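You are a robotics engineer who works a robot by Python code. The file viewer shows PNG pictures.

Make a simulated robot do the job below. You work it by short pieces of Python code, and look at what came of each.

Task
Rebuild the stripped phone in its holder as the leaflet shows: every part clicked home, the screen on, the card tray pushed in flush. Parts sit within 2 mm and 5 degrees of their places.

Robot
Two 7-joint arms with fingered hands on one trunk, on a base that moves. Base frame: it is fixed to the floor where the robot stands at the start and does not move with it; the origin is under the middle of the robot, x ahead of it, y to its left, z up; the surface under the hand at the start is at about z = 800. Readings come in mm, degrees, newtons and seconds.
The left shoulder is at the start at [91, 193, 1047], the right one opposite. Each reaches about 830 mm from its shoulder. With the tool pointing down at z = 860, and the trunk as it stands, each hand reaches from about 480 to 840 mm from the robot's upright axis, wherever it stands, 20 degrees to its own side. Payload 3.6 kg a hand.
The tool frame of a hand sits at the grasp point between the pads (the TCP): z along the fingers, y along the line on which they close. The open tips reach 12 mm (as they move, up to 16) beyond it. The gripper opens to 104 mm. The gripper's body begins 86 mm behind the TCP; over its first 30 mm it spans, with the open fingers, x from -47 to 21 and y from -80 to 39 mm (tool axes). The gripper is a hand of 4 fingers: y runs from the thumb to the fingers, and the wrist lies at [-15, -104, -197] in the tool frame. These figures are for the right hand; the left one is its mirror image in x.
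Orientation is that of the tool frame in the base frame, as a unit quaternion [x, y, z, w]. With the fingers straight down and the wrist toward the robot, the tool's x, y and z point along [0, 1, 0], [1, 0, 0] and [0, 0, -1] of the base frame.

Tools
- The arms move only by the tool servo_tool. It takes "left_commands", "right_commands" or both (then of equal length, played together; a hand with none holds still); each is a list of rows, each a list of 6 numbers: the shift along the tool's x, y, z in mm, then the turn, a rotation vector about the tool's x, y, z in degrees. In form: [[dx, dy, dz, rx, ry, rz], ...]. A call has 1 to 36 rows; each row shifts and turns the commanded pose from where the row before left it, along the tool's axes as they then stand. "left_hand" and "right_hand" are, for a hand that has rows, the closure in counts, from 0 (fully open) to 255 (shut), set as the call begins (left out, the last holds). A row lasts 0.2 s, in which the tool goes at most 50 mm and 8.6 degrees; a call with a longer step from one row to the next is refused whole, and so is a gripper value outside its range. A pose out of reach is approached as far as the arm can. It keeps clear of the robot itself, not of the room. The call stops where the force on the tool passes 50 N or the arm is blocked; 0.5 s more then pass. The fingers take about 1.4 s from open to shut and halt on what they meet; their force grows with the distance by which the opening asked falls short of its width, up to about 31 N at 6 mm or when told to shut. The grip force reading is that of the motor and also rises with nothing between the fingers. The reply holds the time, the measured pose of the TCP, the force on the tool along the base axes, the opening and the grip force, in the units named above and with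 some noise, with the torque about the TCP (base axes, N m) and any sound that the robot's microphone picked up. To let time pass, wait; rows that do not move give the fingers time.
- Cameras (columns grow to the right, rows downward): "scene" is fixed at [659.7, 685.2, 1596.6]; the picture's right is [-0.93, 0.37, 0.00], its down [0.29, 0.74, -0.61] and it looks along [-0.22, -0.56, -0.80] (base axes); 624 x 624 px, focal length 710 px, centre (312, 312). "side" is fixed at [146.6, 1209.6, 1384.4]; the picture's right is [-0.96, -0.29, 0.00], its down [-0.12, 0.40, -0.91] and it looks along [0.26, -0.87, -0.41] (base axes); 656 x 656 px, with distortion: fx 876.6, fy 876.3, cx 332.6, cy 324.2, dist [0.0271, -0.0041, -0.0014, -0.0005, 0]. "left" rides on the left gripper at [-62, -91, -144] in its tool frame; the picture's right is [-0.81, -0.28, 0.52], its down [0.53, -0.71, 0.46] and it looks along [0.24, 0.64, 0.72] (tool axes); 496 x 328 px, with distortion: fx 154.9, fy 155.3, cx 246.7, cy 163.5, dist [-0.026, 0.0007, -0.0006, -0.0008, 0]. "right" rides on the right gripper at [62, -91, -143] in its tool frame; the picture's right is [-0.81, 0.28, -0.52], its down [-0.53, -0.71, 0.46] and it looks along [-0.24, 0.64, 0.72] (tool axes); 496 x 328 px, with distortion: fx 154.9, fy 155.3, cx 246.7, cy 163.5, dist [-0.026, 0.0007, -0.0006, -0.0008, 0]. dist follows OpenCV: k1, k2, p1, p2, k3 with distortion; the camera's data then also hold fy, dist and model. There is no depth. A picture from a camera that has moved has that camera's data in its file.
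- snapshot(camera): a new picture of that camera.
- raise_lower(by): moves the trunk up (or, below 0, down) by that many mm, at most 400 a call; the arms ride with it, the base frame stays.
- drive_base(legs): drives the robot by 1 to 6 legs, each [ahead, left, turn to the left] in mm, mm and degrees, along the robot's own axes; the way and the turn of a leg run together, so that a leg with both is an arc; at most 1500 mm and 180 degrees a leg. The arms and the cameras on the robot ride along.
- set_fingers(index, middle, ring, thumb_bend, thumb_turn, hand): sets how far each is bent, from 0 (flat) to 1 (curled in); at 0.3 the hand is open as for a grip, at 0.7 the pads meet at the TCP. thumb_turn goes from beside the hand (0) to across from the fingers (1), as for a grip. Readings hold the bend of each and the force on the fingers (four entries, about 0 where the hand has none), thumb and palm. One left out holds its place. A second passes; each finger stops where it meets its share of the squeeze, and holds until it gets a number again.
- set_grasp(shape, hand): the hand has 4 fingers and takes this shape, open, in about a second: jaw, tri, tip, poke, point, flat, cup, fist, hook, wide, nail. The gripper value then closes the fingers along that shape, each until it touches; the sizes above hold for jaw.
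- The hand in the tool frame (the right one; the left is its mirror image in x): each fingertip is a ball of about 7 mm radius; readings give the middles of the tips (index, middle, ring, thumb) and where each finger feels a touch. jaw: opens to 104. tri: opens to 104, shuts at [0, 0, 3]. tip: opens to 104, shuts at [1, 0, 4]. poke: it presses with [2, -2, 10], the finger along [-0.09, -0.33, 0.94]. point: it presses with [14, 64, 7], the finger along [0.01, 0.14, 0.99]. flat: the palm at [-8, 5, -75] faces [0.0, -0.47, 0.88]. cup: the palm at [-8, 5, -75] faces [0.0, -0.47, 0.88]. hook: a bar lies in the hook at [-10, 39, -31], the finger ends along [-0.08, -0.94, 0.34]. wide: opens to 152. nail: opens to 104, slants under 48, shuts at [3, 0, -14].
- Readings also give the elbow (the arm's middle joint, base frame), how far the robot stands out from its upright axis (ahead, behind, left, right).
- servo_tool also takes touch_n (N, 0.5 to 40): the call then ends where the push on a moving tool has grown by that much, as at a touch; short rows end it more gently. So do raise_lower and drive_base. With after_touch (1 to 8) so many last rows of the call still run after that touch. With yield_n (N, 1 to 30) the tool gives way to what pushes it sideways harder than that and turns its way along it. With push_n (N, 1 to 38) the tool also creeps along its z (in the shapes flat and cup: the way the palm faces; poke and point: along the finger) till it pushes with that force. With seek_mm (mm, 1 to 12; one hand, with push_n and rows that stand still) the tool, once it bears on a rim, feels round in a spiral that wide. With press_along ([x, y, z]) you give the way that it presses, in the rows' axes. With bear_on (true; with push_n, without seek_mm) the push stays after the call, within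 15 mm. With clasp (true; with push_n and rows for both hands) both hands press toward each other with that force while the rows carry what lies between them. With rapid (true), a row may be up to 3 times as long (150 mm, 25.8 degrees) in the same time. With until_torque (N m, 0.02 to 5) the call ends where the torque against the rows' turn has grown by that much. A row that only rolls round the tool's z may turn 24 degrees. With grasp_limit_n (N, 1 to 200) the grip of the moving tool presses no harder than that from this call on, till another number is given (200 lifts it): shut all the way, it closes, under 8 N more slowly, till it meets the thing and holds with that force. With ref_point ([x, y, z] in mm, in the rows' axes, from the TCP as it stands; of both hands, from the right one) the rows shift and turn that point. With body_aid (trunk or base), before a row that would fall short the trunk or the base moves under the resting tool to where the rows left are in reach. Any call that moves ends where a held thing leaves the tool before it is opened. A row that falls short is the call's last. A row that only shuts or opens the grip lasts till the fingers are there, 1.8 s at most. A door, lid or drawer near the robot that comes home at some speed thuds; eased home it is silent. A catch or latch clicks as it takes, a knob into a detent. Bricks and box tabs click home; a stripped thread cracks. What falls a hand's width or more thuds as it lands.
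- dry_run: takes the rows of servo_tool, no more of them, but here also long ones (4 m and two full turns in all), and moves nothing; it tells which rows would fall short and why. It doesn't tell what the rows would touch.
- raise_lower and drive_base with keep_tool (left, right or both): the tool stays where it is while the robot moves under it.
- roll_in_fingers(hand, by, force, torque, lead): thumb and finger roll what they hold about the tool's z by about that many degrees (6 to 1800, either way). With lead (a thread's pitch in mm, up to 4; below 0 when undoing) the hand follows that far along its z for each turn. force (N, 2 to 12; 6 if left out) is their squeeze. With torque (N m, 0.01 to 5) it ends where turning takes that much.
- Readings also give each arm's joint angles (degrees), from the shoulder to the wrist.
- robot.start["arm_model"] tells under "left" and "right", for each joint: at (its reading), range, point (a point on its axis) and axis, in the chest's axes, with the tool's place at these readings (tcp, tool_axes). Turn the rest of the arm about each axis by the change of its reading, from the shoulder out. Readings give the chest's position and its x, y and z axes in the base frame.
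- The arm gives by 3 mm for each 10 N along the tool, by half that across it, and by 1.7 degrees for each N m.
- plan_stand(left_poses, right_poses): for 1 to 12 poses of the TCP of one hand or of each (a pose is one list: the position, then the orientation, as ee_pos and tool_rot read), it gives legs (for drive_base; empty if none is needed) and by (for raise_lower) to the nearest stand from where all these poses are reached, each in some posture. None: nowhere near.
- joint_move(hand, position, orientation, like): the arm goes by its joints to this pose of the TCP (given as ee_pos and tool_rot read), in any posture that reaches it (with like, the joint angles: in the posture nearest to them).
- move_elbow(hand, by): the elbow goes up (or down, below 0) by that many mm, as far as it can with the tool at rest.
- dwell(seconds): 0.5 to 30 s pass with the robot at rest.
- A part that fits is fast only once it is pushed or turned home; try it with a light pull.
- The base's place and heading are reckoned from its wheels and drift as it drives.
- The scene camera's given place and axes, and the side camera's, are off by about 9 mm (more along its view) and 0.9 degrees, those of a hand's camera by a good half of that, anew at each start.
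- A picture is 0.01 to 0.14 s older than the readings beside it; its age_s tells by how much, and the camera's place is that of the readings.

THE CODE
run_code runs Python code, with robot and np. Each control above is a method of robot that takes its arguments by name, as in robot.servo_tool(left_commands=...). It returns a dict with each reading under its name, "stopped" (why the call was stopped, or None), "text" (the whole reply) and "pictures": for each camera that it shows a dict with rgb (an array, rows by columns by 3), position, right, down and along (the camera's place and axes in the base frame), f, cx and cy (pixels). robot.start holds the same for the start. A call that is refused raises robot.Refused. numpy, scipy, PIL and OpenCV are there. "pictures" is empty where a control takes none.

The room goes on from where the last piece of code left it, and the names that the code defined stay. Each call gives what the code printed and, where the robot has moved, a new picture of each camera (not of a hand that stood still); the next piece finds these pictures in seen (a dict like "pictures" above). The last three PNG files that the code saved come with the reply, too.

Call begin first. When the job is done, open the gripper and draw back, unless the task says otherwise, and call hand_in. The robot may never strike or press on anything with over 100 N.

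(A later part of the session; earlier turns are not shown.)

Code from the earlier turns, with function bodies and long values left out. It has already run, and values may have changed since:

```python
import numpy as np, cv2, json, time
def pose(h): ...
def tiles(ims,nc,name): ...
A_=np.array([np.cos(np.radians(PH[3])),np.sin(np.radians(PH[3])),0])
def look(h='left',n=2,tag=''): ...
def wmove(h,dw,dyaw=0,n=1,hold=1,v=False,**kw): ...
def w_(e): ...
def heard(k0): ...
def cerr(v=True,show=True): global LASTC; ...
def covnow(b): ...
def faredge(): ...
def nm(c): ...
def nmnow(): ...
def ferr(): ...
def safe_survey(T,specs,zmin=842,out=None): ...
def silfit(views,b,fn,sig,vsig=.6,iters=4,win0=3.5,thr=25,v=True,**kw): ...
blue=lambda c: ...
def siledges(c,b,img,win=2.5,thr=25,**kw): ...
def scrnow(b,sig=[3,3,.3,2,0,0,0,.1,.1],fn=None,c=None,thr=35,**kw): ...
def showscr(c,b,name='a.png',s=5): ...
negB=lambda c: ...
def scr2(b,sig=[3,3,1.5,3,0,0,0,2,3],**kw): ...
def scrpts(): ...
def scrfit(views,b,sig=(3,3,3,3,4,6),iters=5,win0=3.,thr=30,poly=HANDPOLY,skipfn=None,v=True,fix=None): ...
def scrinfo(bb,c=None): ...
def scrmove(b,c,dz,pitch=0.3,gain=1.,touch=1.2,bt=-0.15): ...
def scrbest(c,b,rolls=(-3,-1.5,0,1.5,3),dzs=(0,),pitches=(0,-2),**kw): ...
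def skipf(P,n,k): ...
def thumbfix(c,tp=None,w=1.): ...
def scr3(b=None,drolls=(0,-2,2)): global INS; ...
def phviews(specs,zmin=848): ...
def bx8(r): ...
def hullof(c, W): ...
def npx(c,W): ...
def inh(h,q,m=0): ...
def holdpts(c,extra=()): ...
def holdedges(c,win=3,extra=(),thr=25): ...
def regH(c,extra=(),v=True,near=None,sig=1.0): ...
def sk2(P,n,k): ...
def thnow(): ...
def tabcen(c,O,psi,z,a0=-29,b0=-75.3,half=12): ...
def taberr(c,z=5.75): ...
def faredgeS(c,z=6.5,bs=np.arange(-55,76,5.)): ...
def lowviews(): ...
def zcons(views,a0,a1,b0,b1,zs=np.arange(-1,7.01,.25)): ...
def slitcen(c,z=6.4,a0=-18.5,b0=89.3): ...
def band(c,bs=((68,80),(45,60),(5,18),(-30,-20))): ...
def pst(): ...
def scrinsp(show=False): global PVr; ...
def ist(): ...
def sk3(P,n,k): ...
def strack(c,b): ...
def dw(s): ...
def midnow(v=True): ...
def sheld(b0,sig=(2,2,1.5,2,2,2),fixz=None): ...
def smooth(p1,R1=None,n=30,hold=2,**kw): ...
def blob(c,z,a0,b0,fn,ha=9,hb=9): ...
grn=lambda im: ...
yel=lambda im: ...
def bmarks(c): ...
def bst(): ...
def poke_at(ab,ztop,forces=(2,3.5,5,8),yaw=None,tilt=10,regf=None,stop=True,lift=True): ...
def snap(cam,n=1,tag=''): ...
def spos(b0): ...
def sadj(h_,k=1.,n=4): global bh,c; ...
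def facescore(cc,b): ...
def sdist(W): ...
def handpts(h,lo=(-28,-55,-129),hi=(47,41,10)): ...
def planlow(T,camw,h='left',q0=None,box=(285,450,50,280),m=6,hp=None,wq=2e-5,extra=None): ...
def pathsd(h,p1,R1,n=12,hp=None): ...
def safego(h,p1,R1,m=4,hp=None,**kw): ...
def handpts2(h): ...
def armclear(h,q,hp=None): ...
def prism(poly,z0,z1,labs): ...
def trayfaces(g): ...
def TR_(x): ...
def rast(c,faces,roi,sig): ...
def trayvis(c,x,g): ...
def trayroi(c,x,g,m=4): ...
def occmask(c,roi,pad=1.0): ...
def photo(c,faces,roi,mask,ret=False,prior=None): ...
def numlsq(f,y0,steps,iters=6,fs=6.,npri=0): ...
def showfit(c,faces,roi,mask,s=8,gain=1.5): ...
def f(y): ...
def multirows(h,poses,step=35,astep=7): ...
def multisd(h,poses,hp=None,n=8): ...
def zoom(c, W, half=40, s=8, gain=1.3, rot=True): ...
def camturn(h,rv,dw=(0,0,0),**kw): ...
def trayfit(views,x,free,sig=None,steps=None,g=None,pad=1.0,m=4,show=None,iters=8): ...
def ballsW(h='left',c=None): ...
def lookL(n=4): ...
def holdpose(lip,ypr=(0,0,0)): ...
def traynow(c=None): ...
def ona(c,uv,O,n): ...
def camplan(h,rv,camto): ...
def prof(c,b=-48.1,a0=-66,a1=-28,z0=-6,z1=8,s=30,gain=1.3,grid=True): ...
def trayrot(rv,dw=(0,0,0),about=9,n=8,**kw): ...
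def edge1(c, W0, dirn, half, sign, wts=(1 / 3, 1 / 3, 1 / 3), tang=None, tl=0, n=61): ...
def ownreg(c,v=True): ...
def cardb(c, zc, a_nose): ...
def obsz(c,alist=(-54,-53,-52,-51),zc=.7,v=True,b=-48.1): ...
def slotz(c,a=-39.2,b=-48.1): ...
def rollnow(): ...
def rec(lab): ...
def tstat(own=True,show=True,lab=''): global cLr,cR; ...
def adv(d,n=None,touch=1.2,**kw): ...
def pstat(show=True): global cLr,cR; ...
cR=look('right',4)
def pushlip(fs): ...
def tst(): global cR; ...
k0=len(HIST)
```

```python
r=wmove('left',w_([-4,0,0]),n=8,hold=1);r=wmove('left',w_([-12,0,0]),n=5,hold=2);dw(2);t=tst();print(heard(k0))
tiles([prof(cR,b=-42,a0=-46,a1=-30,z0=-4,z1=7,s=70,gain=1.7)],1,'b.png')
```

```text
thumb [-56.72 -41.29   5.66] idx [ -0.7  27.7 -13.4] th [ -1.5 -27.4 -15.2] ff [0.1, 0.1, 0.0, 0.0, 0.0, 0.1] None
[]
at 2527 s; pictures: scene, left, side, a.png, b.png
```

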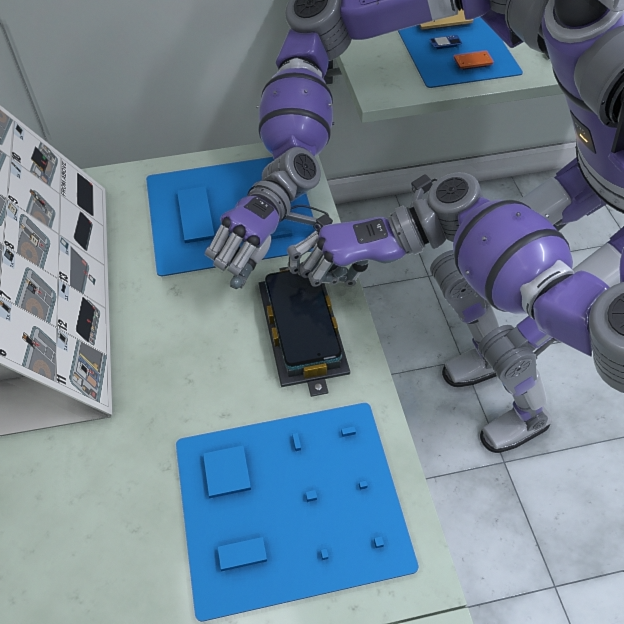

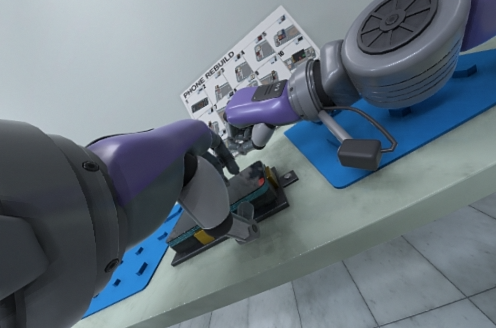

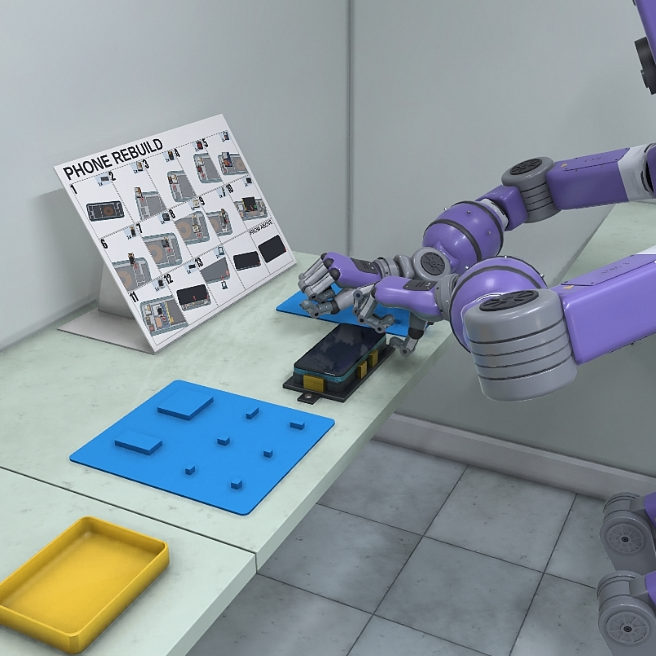

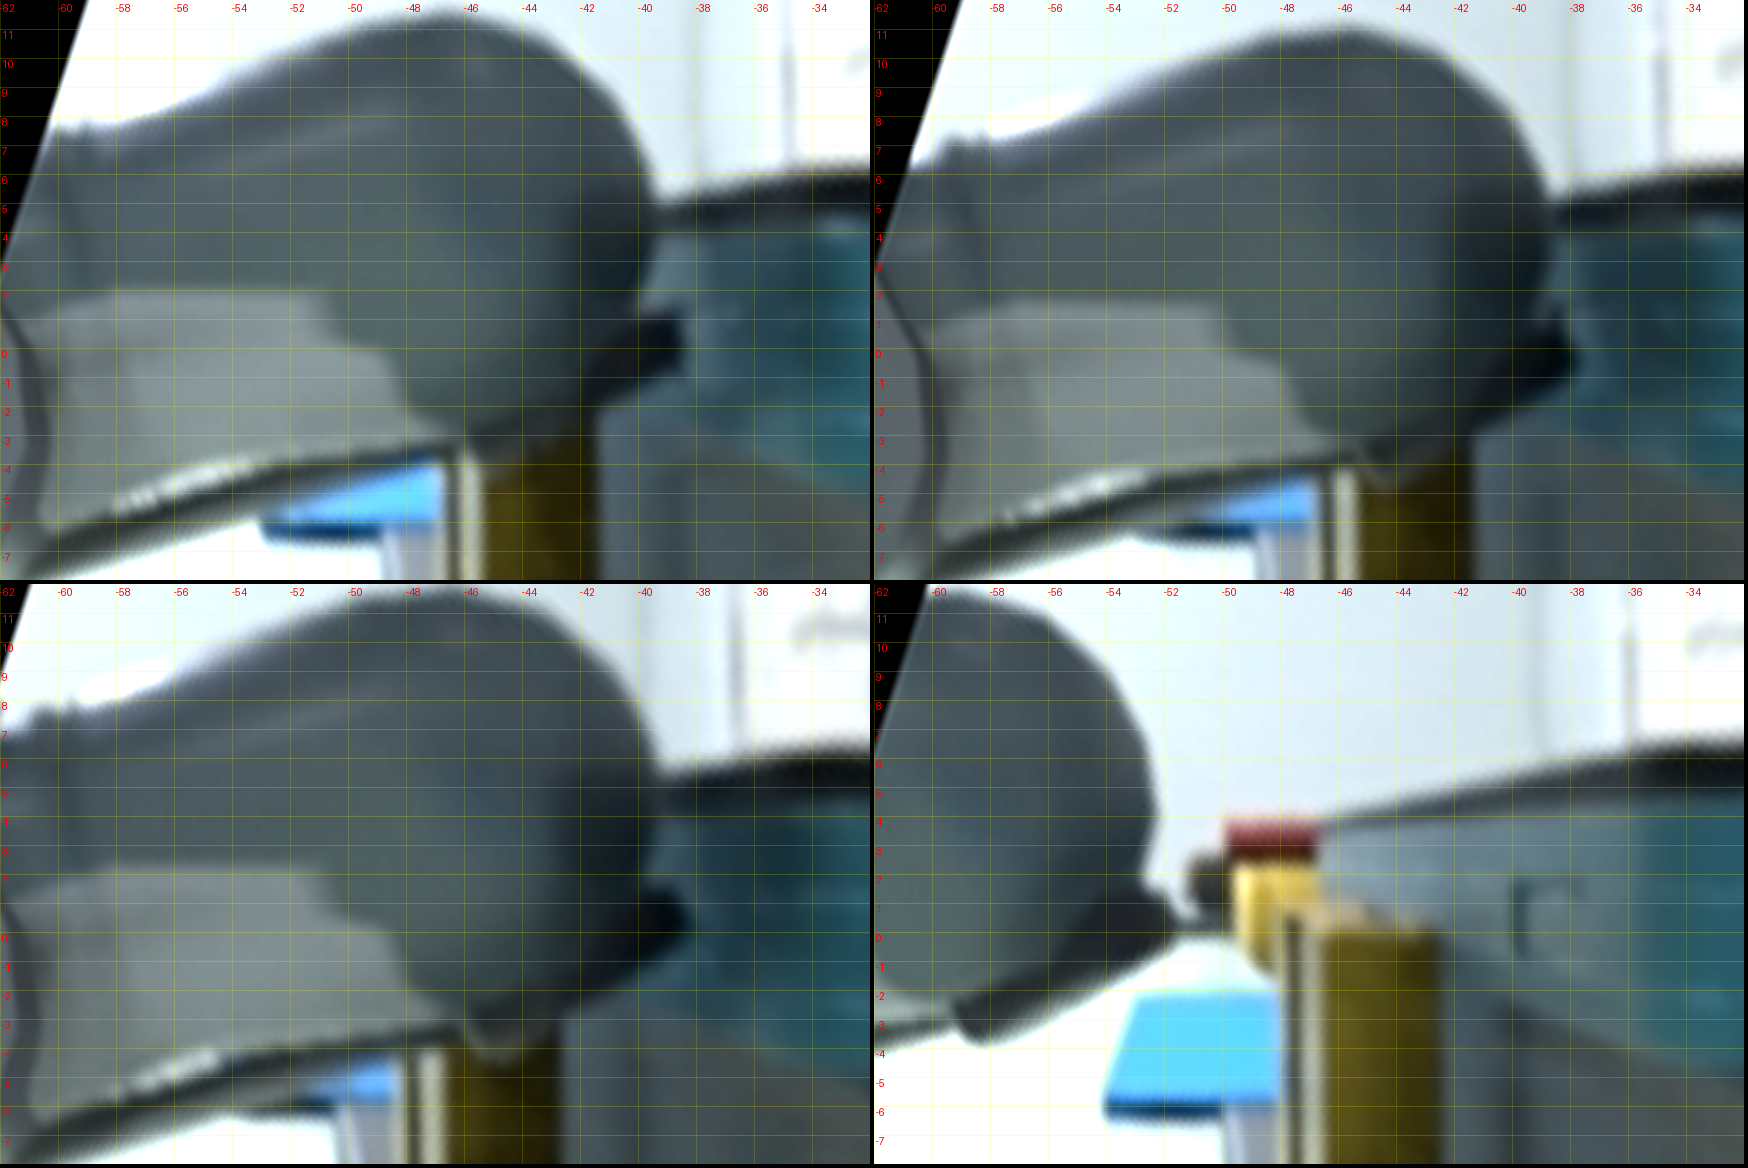

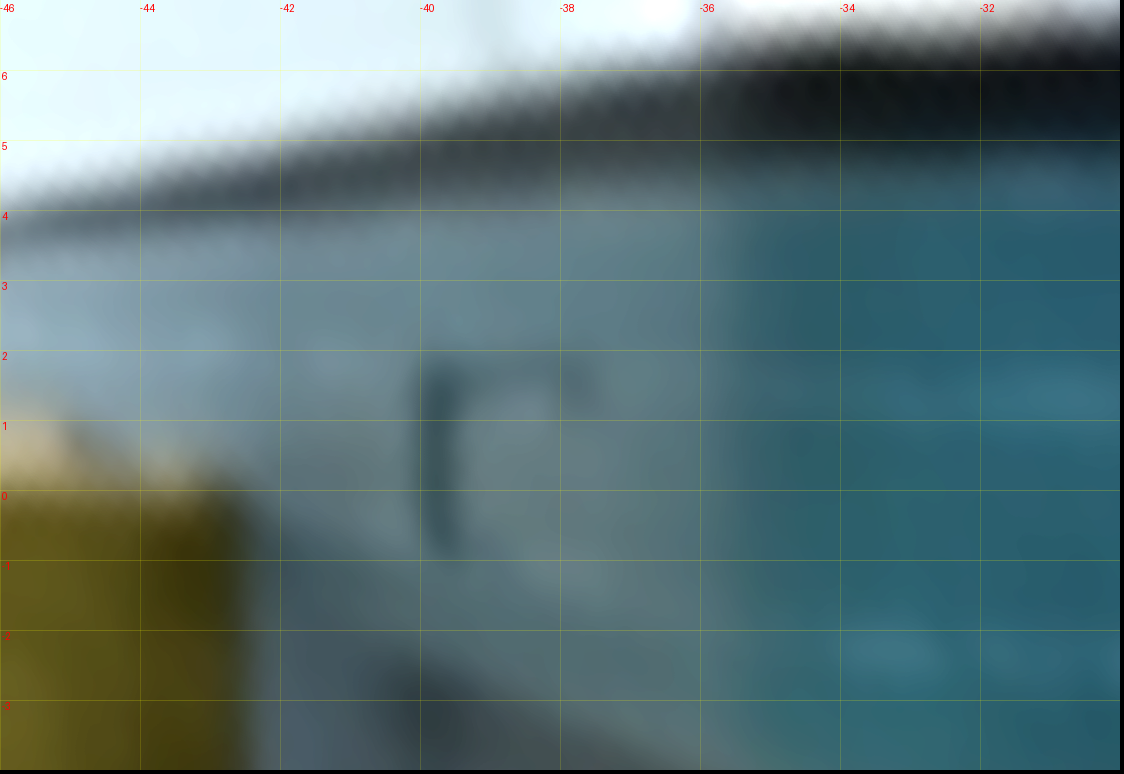

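```python
import inspect
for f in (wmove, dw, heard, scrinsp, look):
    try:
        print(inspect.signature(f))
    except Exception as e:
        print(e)
r=robot.dwell(seconds=0.5)
print(r['text'])
```

```text
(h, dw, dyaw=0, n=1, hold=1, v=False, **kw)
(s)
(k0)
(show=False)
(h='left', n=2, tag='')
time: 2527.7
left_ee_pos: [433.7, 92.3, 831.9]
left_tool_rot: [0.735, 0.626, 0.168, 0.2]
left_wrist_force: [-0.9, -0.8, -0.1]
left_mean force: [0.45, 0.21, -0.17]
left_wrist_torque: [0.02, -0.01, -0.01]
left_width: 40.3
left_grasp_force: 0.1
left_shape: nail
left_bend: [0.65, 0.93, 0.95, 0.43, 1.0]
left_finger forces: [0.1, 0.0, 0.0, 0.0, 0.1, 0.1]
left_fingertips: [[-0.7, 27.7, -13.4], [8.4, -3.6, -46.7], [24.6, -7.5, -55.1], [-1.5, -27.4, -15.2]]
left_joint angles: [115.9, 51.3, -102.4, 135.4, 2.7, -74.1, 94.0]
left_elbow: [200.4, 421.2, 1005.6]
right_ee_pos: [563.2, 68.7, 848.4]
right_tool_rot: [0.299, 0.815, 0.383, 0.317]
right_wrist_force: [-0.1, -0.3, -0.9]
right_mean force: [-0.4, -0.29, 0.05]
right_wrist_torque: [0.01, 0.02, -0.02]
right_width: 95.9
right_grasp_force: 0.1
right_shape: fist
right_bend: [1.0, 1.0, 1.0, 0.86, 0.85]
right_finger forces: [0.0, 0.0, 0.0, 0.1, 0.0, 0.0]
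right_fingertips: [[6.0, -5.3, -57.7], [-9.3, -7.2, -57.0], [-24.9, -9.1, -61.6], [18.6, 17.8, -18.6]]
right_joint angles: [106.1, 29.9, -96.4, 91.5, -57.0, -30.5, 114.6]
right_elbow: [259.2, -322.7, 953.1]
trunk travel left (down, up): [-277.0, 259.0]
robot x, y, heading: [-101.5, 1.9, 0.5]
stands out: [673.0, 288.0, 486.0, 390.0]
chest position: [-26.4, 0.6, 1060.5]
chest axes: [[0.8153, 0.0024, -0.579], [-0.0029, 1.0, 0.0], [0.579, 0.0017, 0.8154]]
at 2528 s; pictures: scene, side
```

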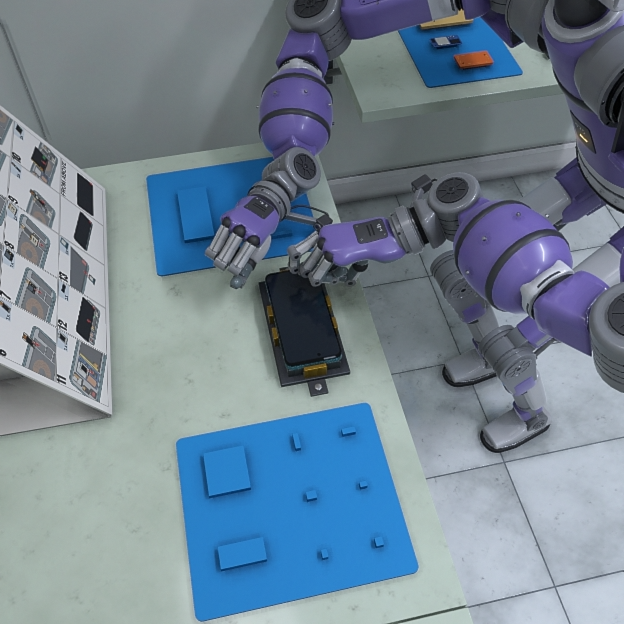

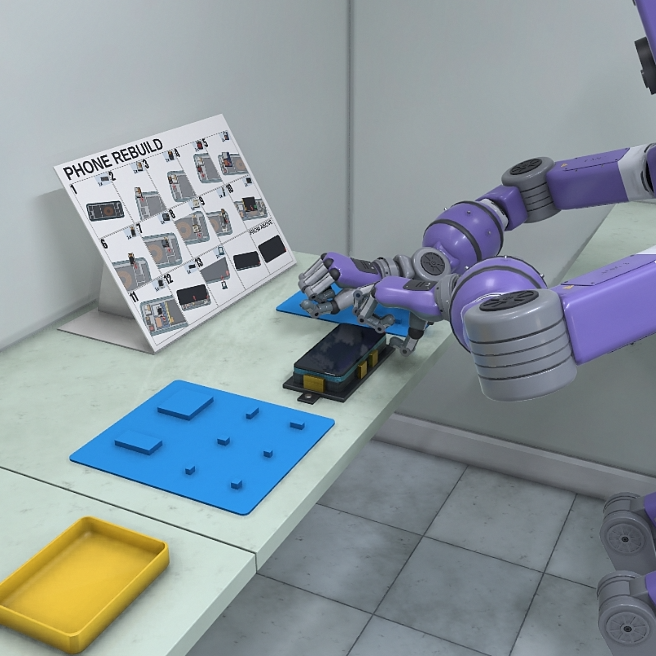

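```python
r=wmove('left',w_([-6,0,0]),n=1)
r=wmove('left',np.array([0,0,90.]),n=6,touch_n=6)
print(pose('left')[0], r['stopped'] if isinstance(r,dict) else r)
```

```text
[428.2  93.8 923.2] None
at 2532 s; pictures: scene, left, side
```

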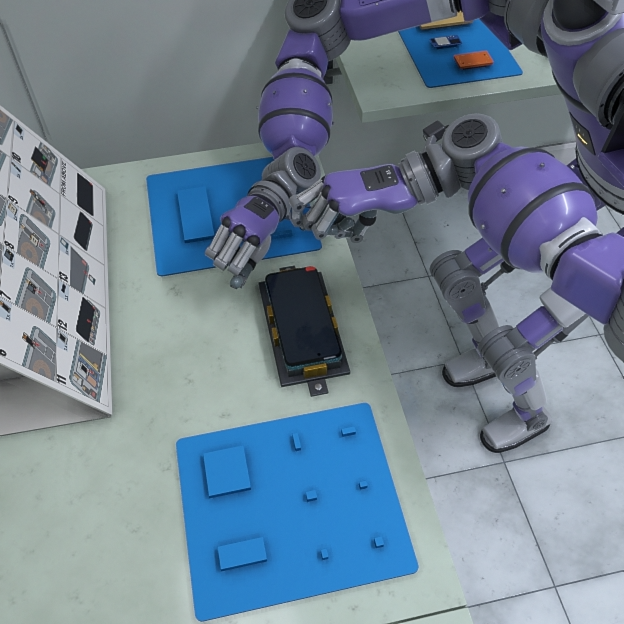

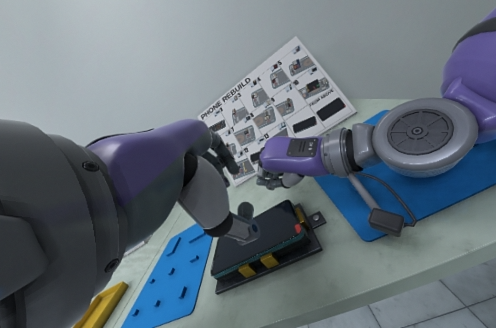

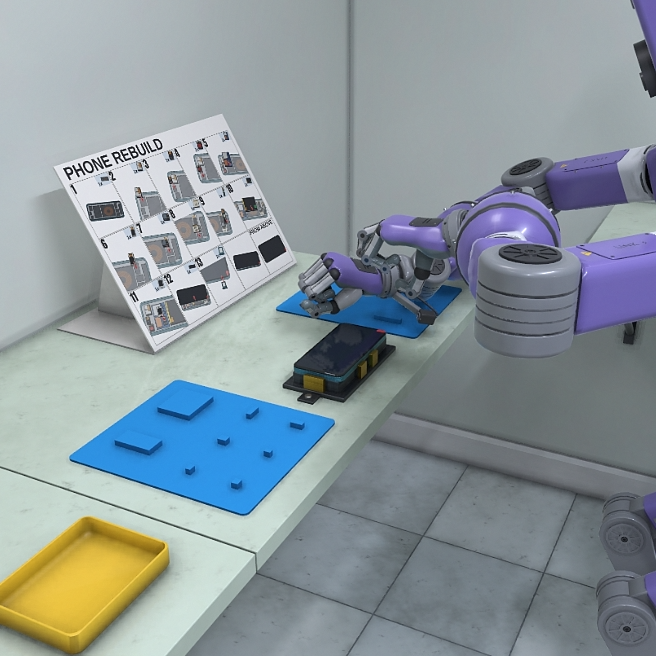

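```python
r=wmove('left',np.array([-10,140,50.]),n=8,touch_n=8)
print(pose('left')[0], r['stopped'])
r=wmove('right',np.array([0,0,40.]),n=4,touch_n=6)
print(pose('right')[0], r['stopped'])
r=wmove('right',np.array([-20,-40,90.]),n=6,touch_n=8)
print(pose('right')[0], r['stopped'])
```

```text
[418.1 234.2 974.8] None
[564.3  68.3 888.9] None
[544.2  28.1 978.5] None
at 2545 s; pictures: scene, right, left, side
```

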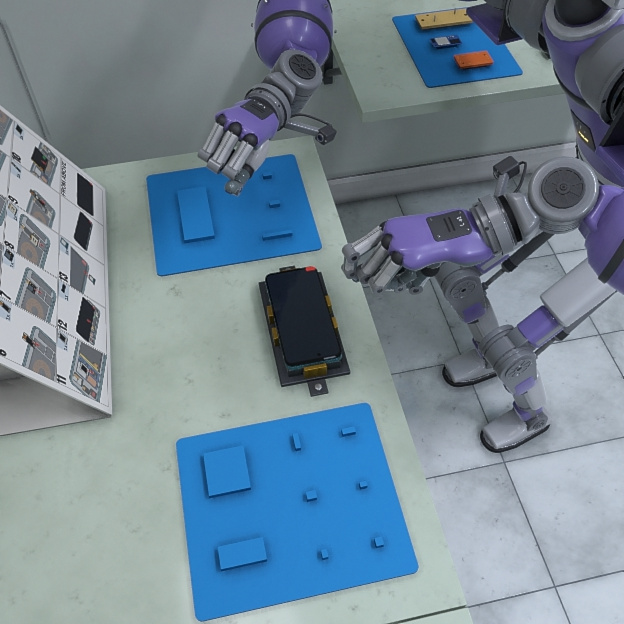

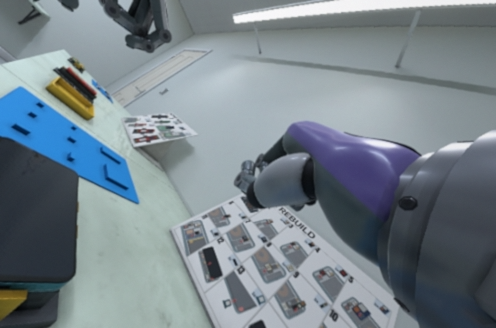

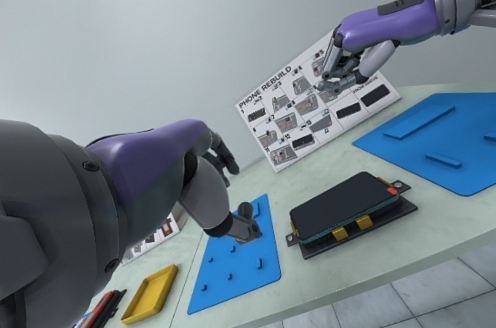

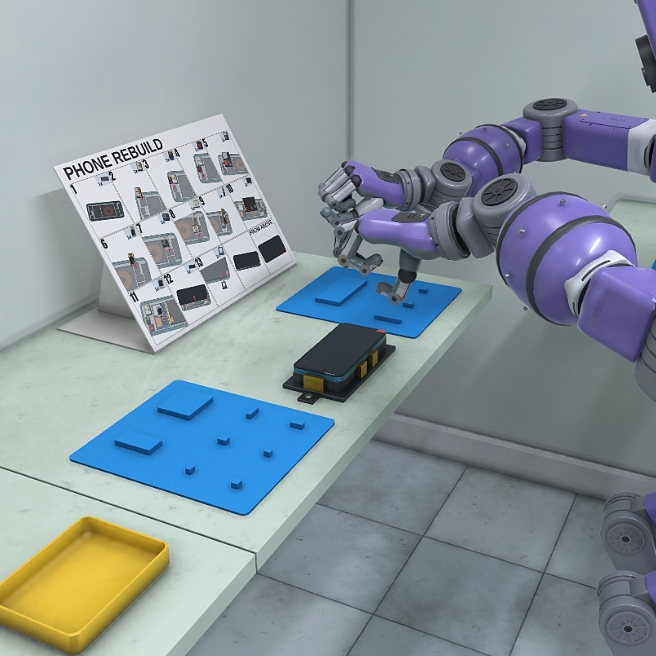

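```python
r=wmove('right',np.array([-50,-110,20.]),n=6,touch_n=8)
print(pose('right')[0], r['stopped'])
for h in ('left','right'):
    r=robot.set_grasp(shape='jaw',hand=h)
    print(h,r['stopped'], r.get(h+'_width'), [l for l in r['text'].split('\n') if 'sound' in l.lower() or 'heard' in l.lower()])
r=robot.servo_tool(left_commands=[[0]*6]*3,right_commands=[[0]*6]*3,left_hand=0,right_hand=0)
print(r['left_width'],r['right_width'],r['stopped'])
r=robot.dwell(seconds=5)
print(r['text'])
from PIL import Image
def avg(cam,n=4):
    ims=[]
    for i in range(n):
        s=robot.snapshot(camera=cam)
        pic=s['pictures'][cam] if 'pictures' in s else s
        ims.append(pic['rgb'].astype(float))
    return np.mean(ims,0).astype(np.uint8)
sc_=avg('scene'); sd_=avg('side'); lf_=avg('left')
Image.fromarray(sc_[250:410,230:390]).resize((960,960),Image.LANCZOS).save('fin_scene.png')
Image.fromarray(sd_[300:420,265:415]).resize((1050,840),Image.LANCZOS).save('fin_side.png')
Image.fromarray(lf_[155:275,270:430]).resize((1120,840),Image.LANCZOS).save('fin_left.png')
```

```text
[495.4 -82.5 999.7] None
left None 93.3 []
right None 95.8 []
97.8 103.9 None
time: 2558.1
left_ee_pos: [418.1, 234.2, 974.5]
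left_tool_rot: [0.735, 0.626, 0.168, 0.2]
left_wrist_force: [-0.7, -0.4, 0.0]
left_mean force: [0.06, -0.03, -0.16]
left_wrist_torque: [0.02, 0.02, -0.01]
left_width: 97.8
left_grasp_force: 0.0
left_shape: jaw
left_bend: [0.3, 0.3, 0.3, 0.35, 0.97]
left_finger forces: [0.0, 0.0, 0.0, 0.1, 0.0, 0.0]
left_fingertips: [[-6.0, 59.5, 2.6], [11.4, 59.0, 4.2], [27.4, 59.0, 0.2], [0.1, -58.5, 1.0]]
left_joint angles: [137.3, 84.2, -91.9, 139.7, 42.3, -53.4, 64.0]
left_elbow: [50.8, 502.0, 1060.7]
right_ee_pos: [495.6, -82.3, 999.6]
right_tool_rot: [0.299, 0.815, 0.383, 0.317]
right_wrist_force: [-0.4, 0.4, 0.4]
right_mean force: [-0.01, -0.01, 0.1]
right_wrist_torque: [0.0, 0.04, -0.03]
right_width: 103.9
right_grasp_force: 0.1
right_shape: jaw
right_bend: [0.3, 0.3, 0.3, 0.33, 0.97]
right_finger forces: [0.0, 0.0, 0.1, 0.0, 0.0, 0.0]
right_fingertips: [[6.7, 58.6, 3.4], [-11.1, 59.0, 4.4], [-27.5, 58.9, -0.8], [0.2, -59.0, 2.0]]
right_joint angles: [126.3, 64.1, -97.0, 121.3, -36.4, -18.7, 106.7]
right_elbow: [154.7, -460.1, 1048.1]
trunk travel left (down, up): [-277.0, 259.0]
robot x, y, heading: [-101.5, 1.9, 0.5]
stands out: [639.0, 288.0, 565.0, 527.0]
chest position: [-27.1, 0.4, 1060.6]
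chest axes: [[0.8151, 0.0024, -0.5793], [-0.0029, 1.0, 0.0], [0.5793, 0.0017, 0.8151]]
at 2559 s; pictures: scene, right, left, side, fin_scene.png, fin_side.png, fin_left.png
```

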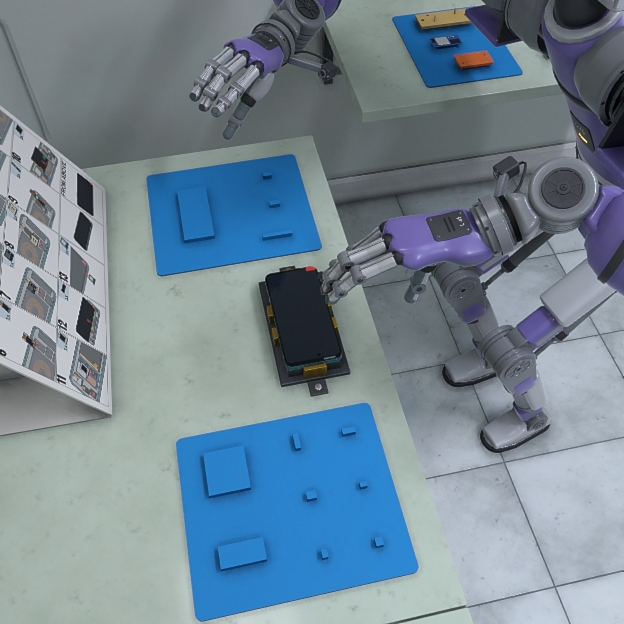

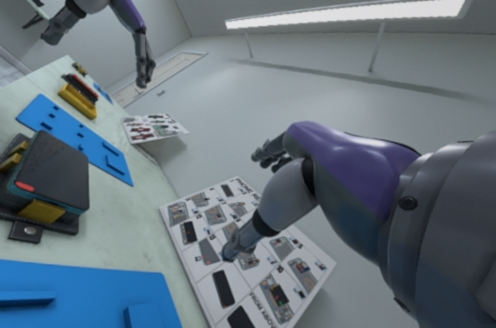

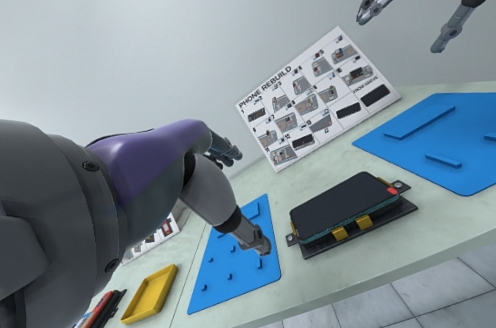

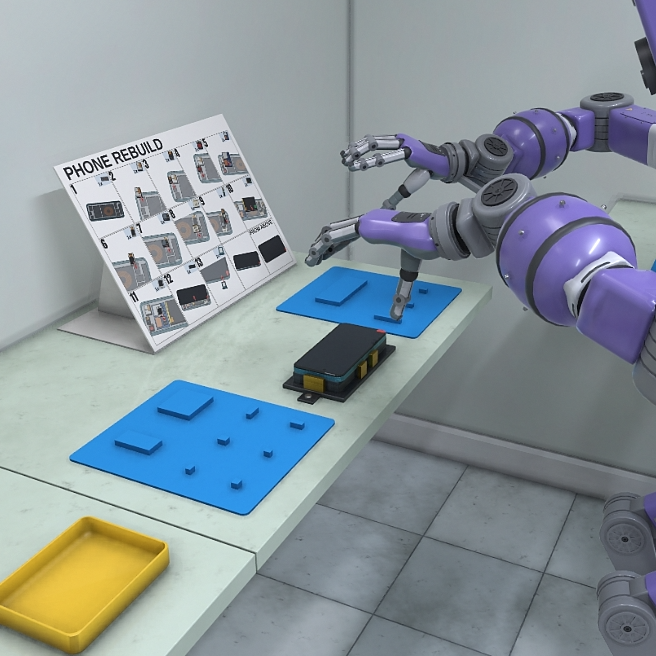

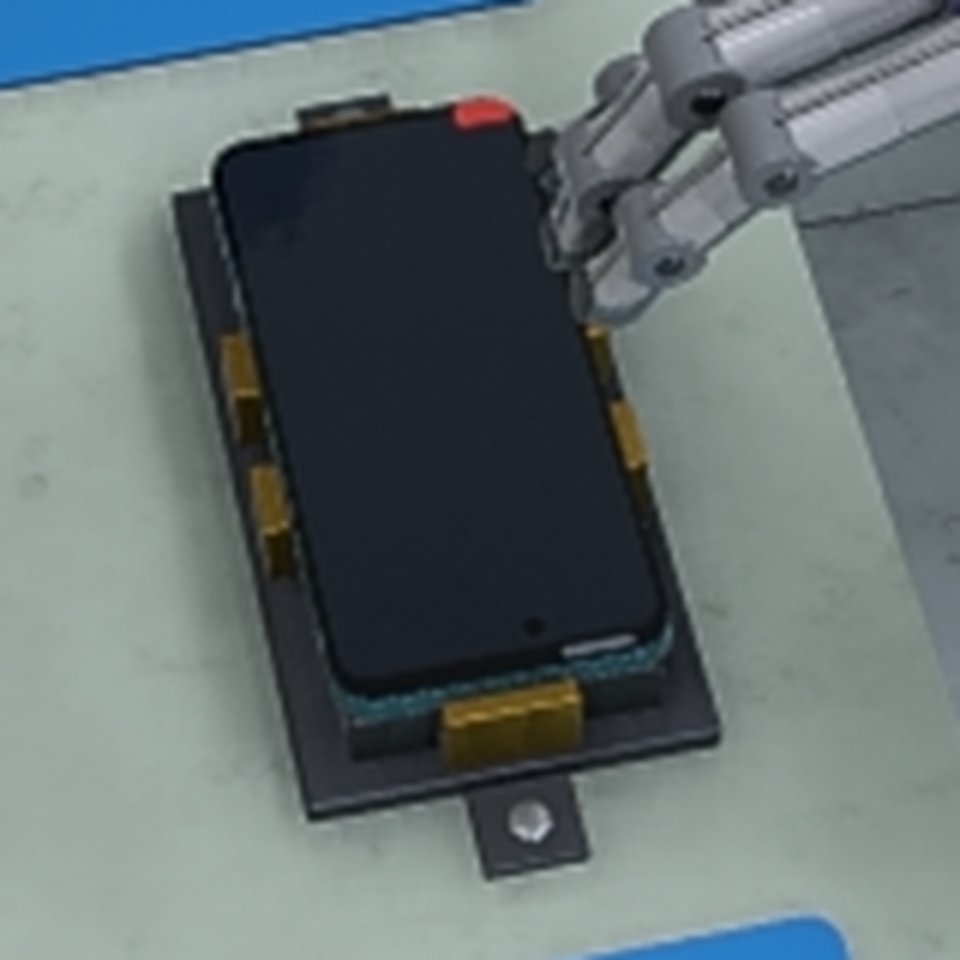

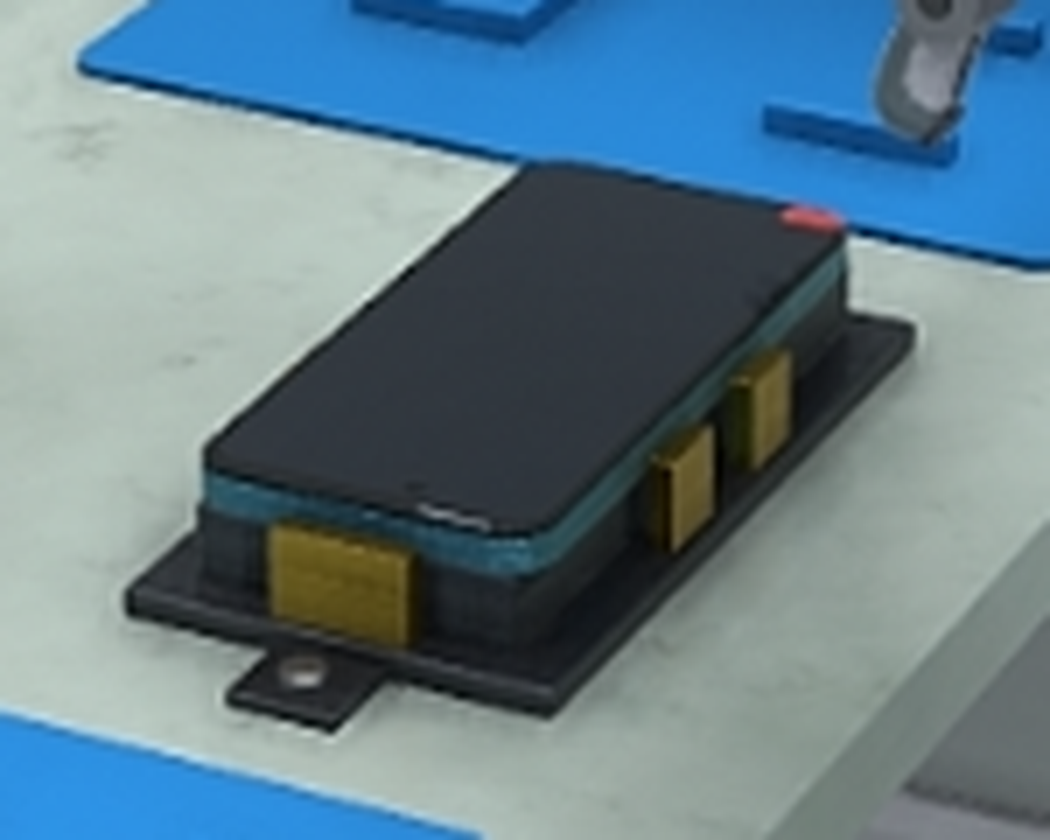

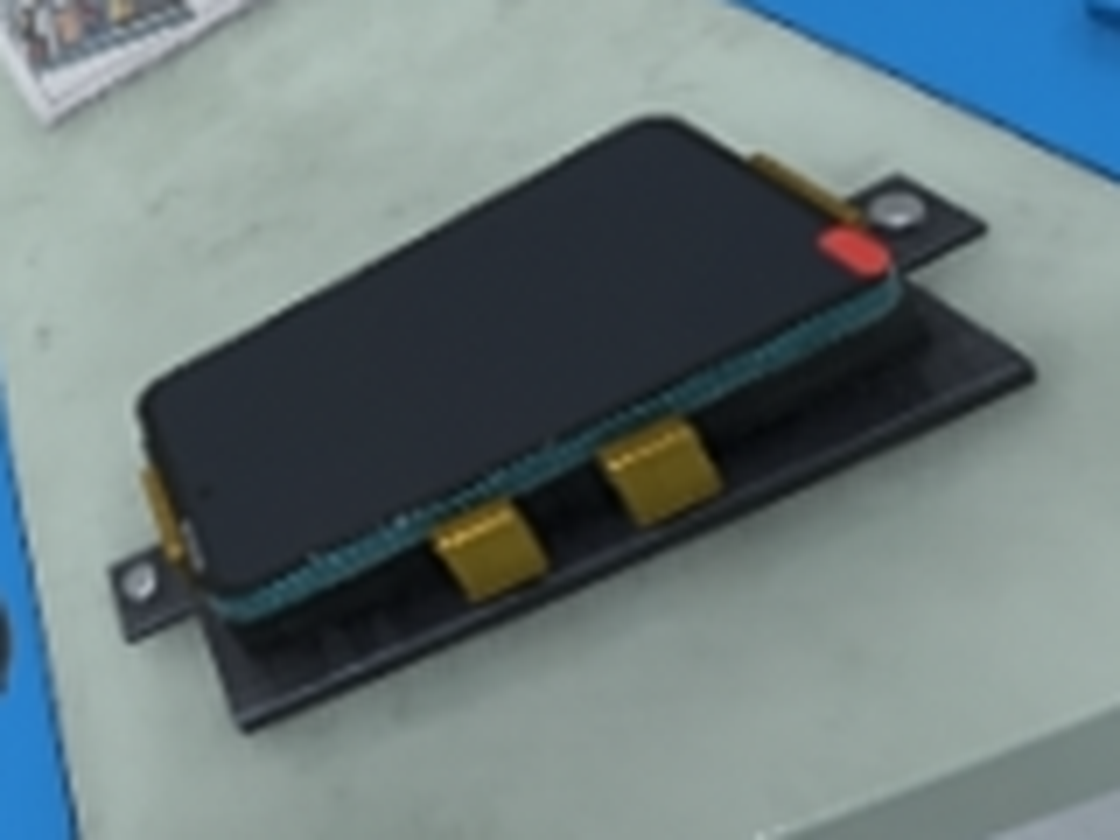

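```python
r=wmove('left',np.array([-20,70,50.]),n=4,touch_n=8)
print(pose('left')[0], r['stopped'])
r=robot.dwell(seconds=3)
print([l for l in r['text'].split('\n') if any(k in l.lower() for k in ('sound','heard','click','thud','width','mean force'))])
```

```text
[ 398.1  303.2 1022.2] None
['left_mean force: [0.0, 0.0, 0.05]', 'left_width: 97.8', 'right_mean force: [-0.01, 0.03, 0.14]', 'right_width: 103.9']
at 2567 s; pictures: scene, left, side
```

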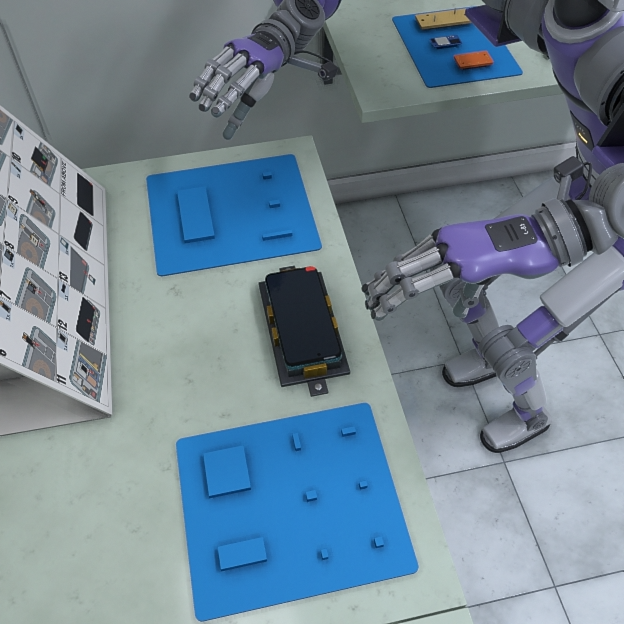

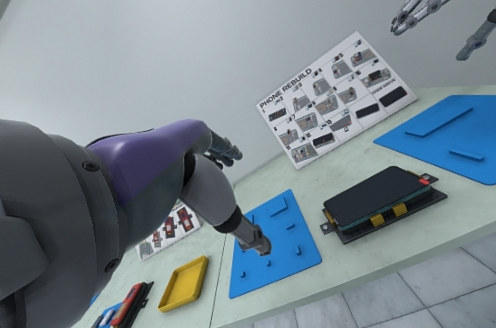

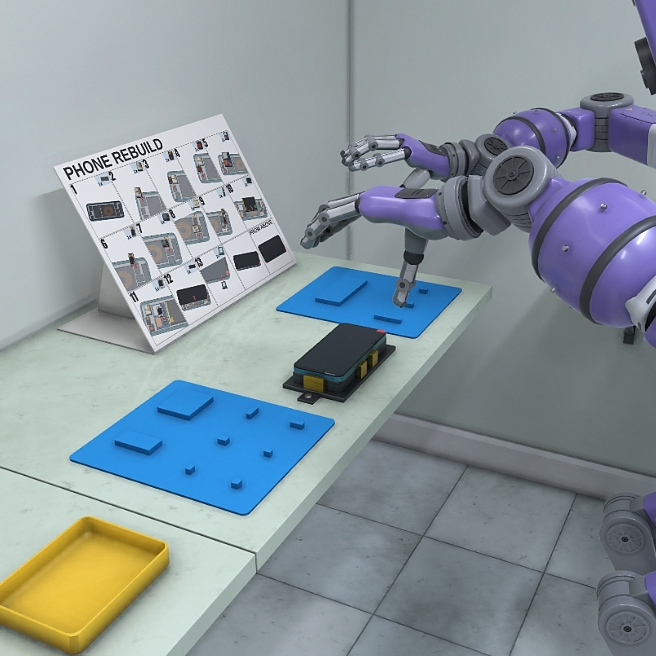

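Request:
hand_in()

```text
Handed in.
```

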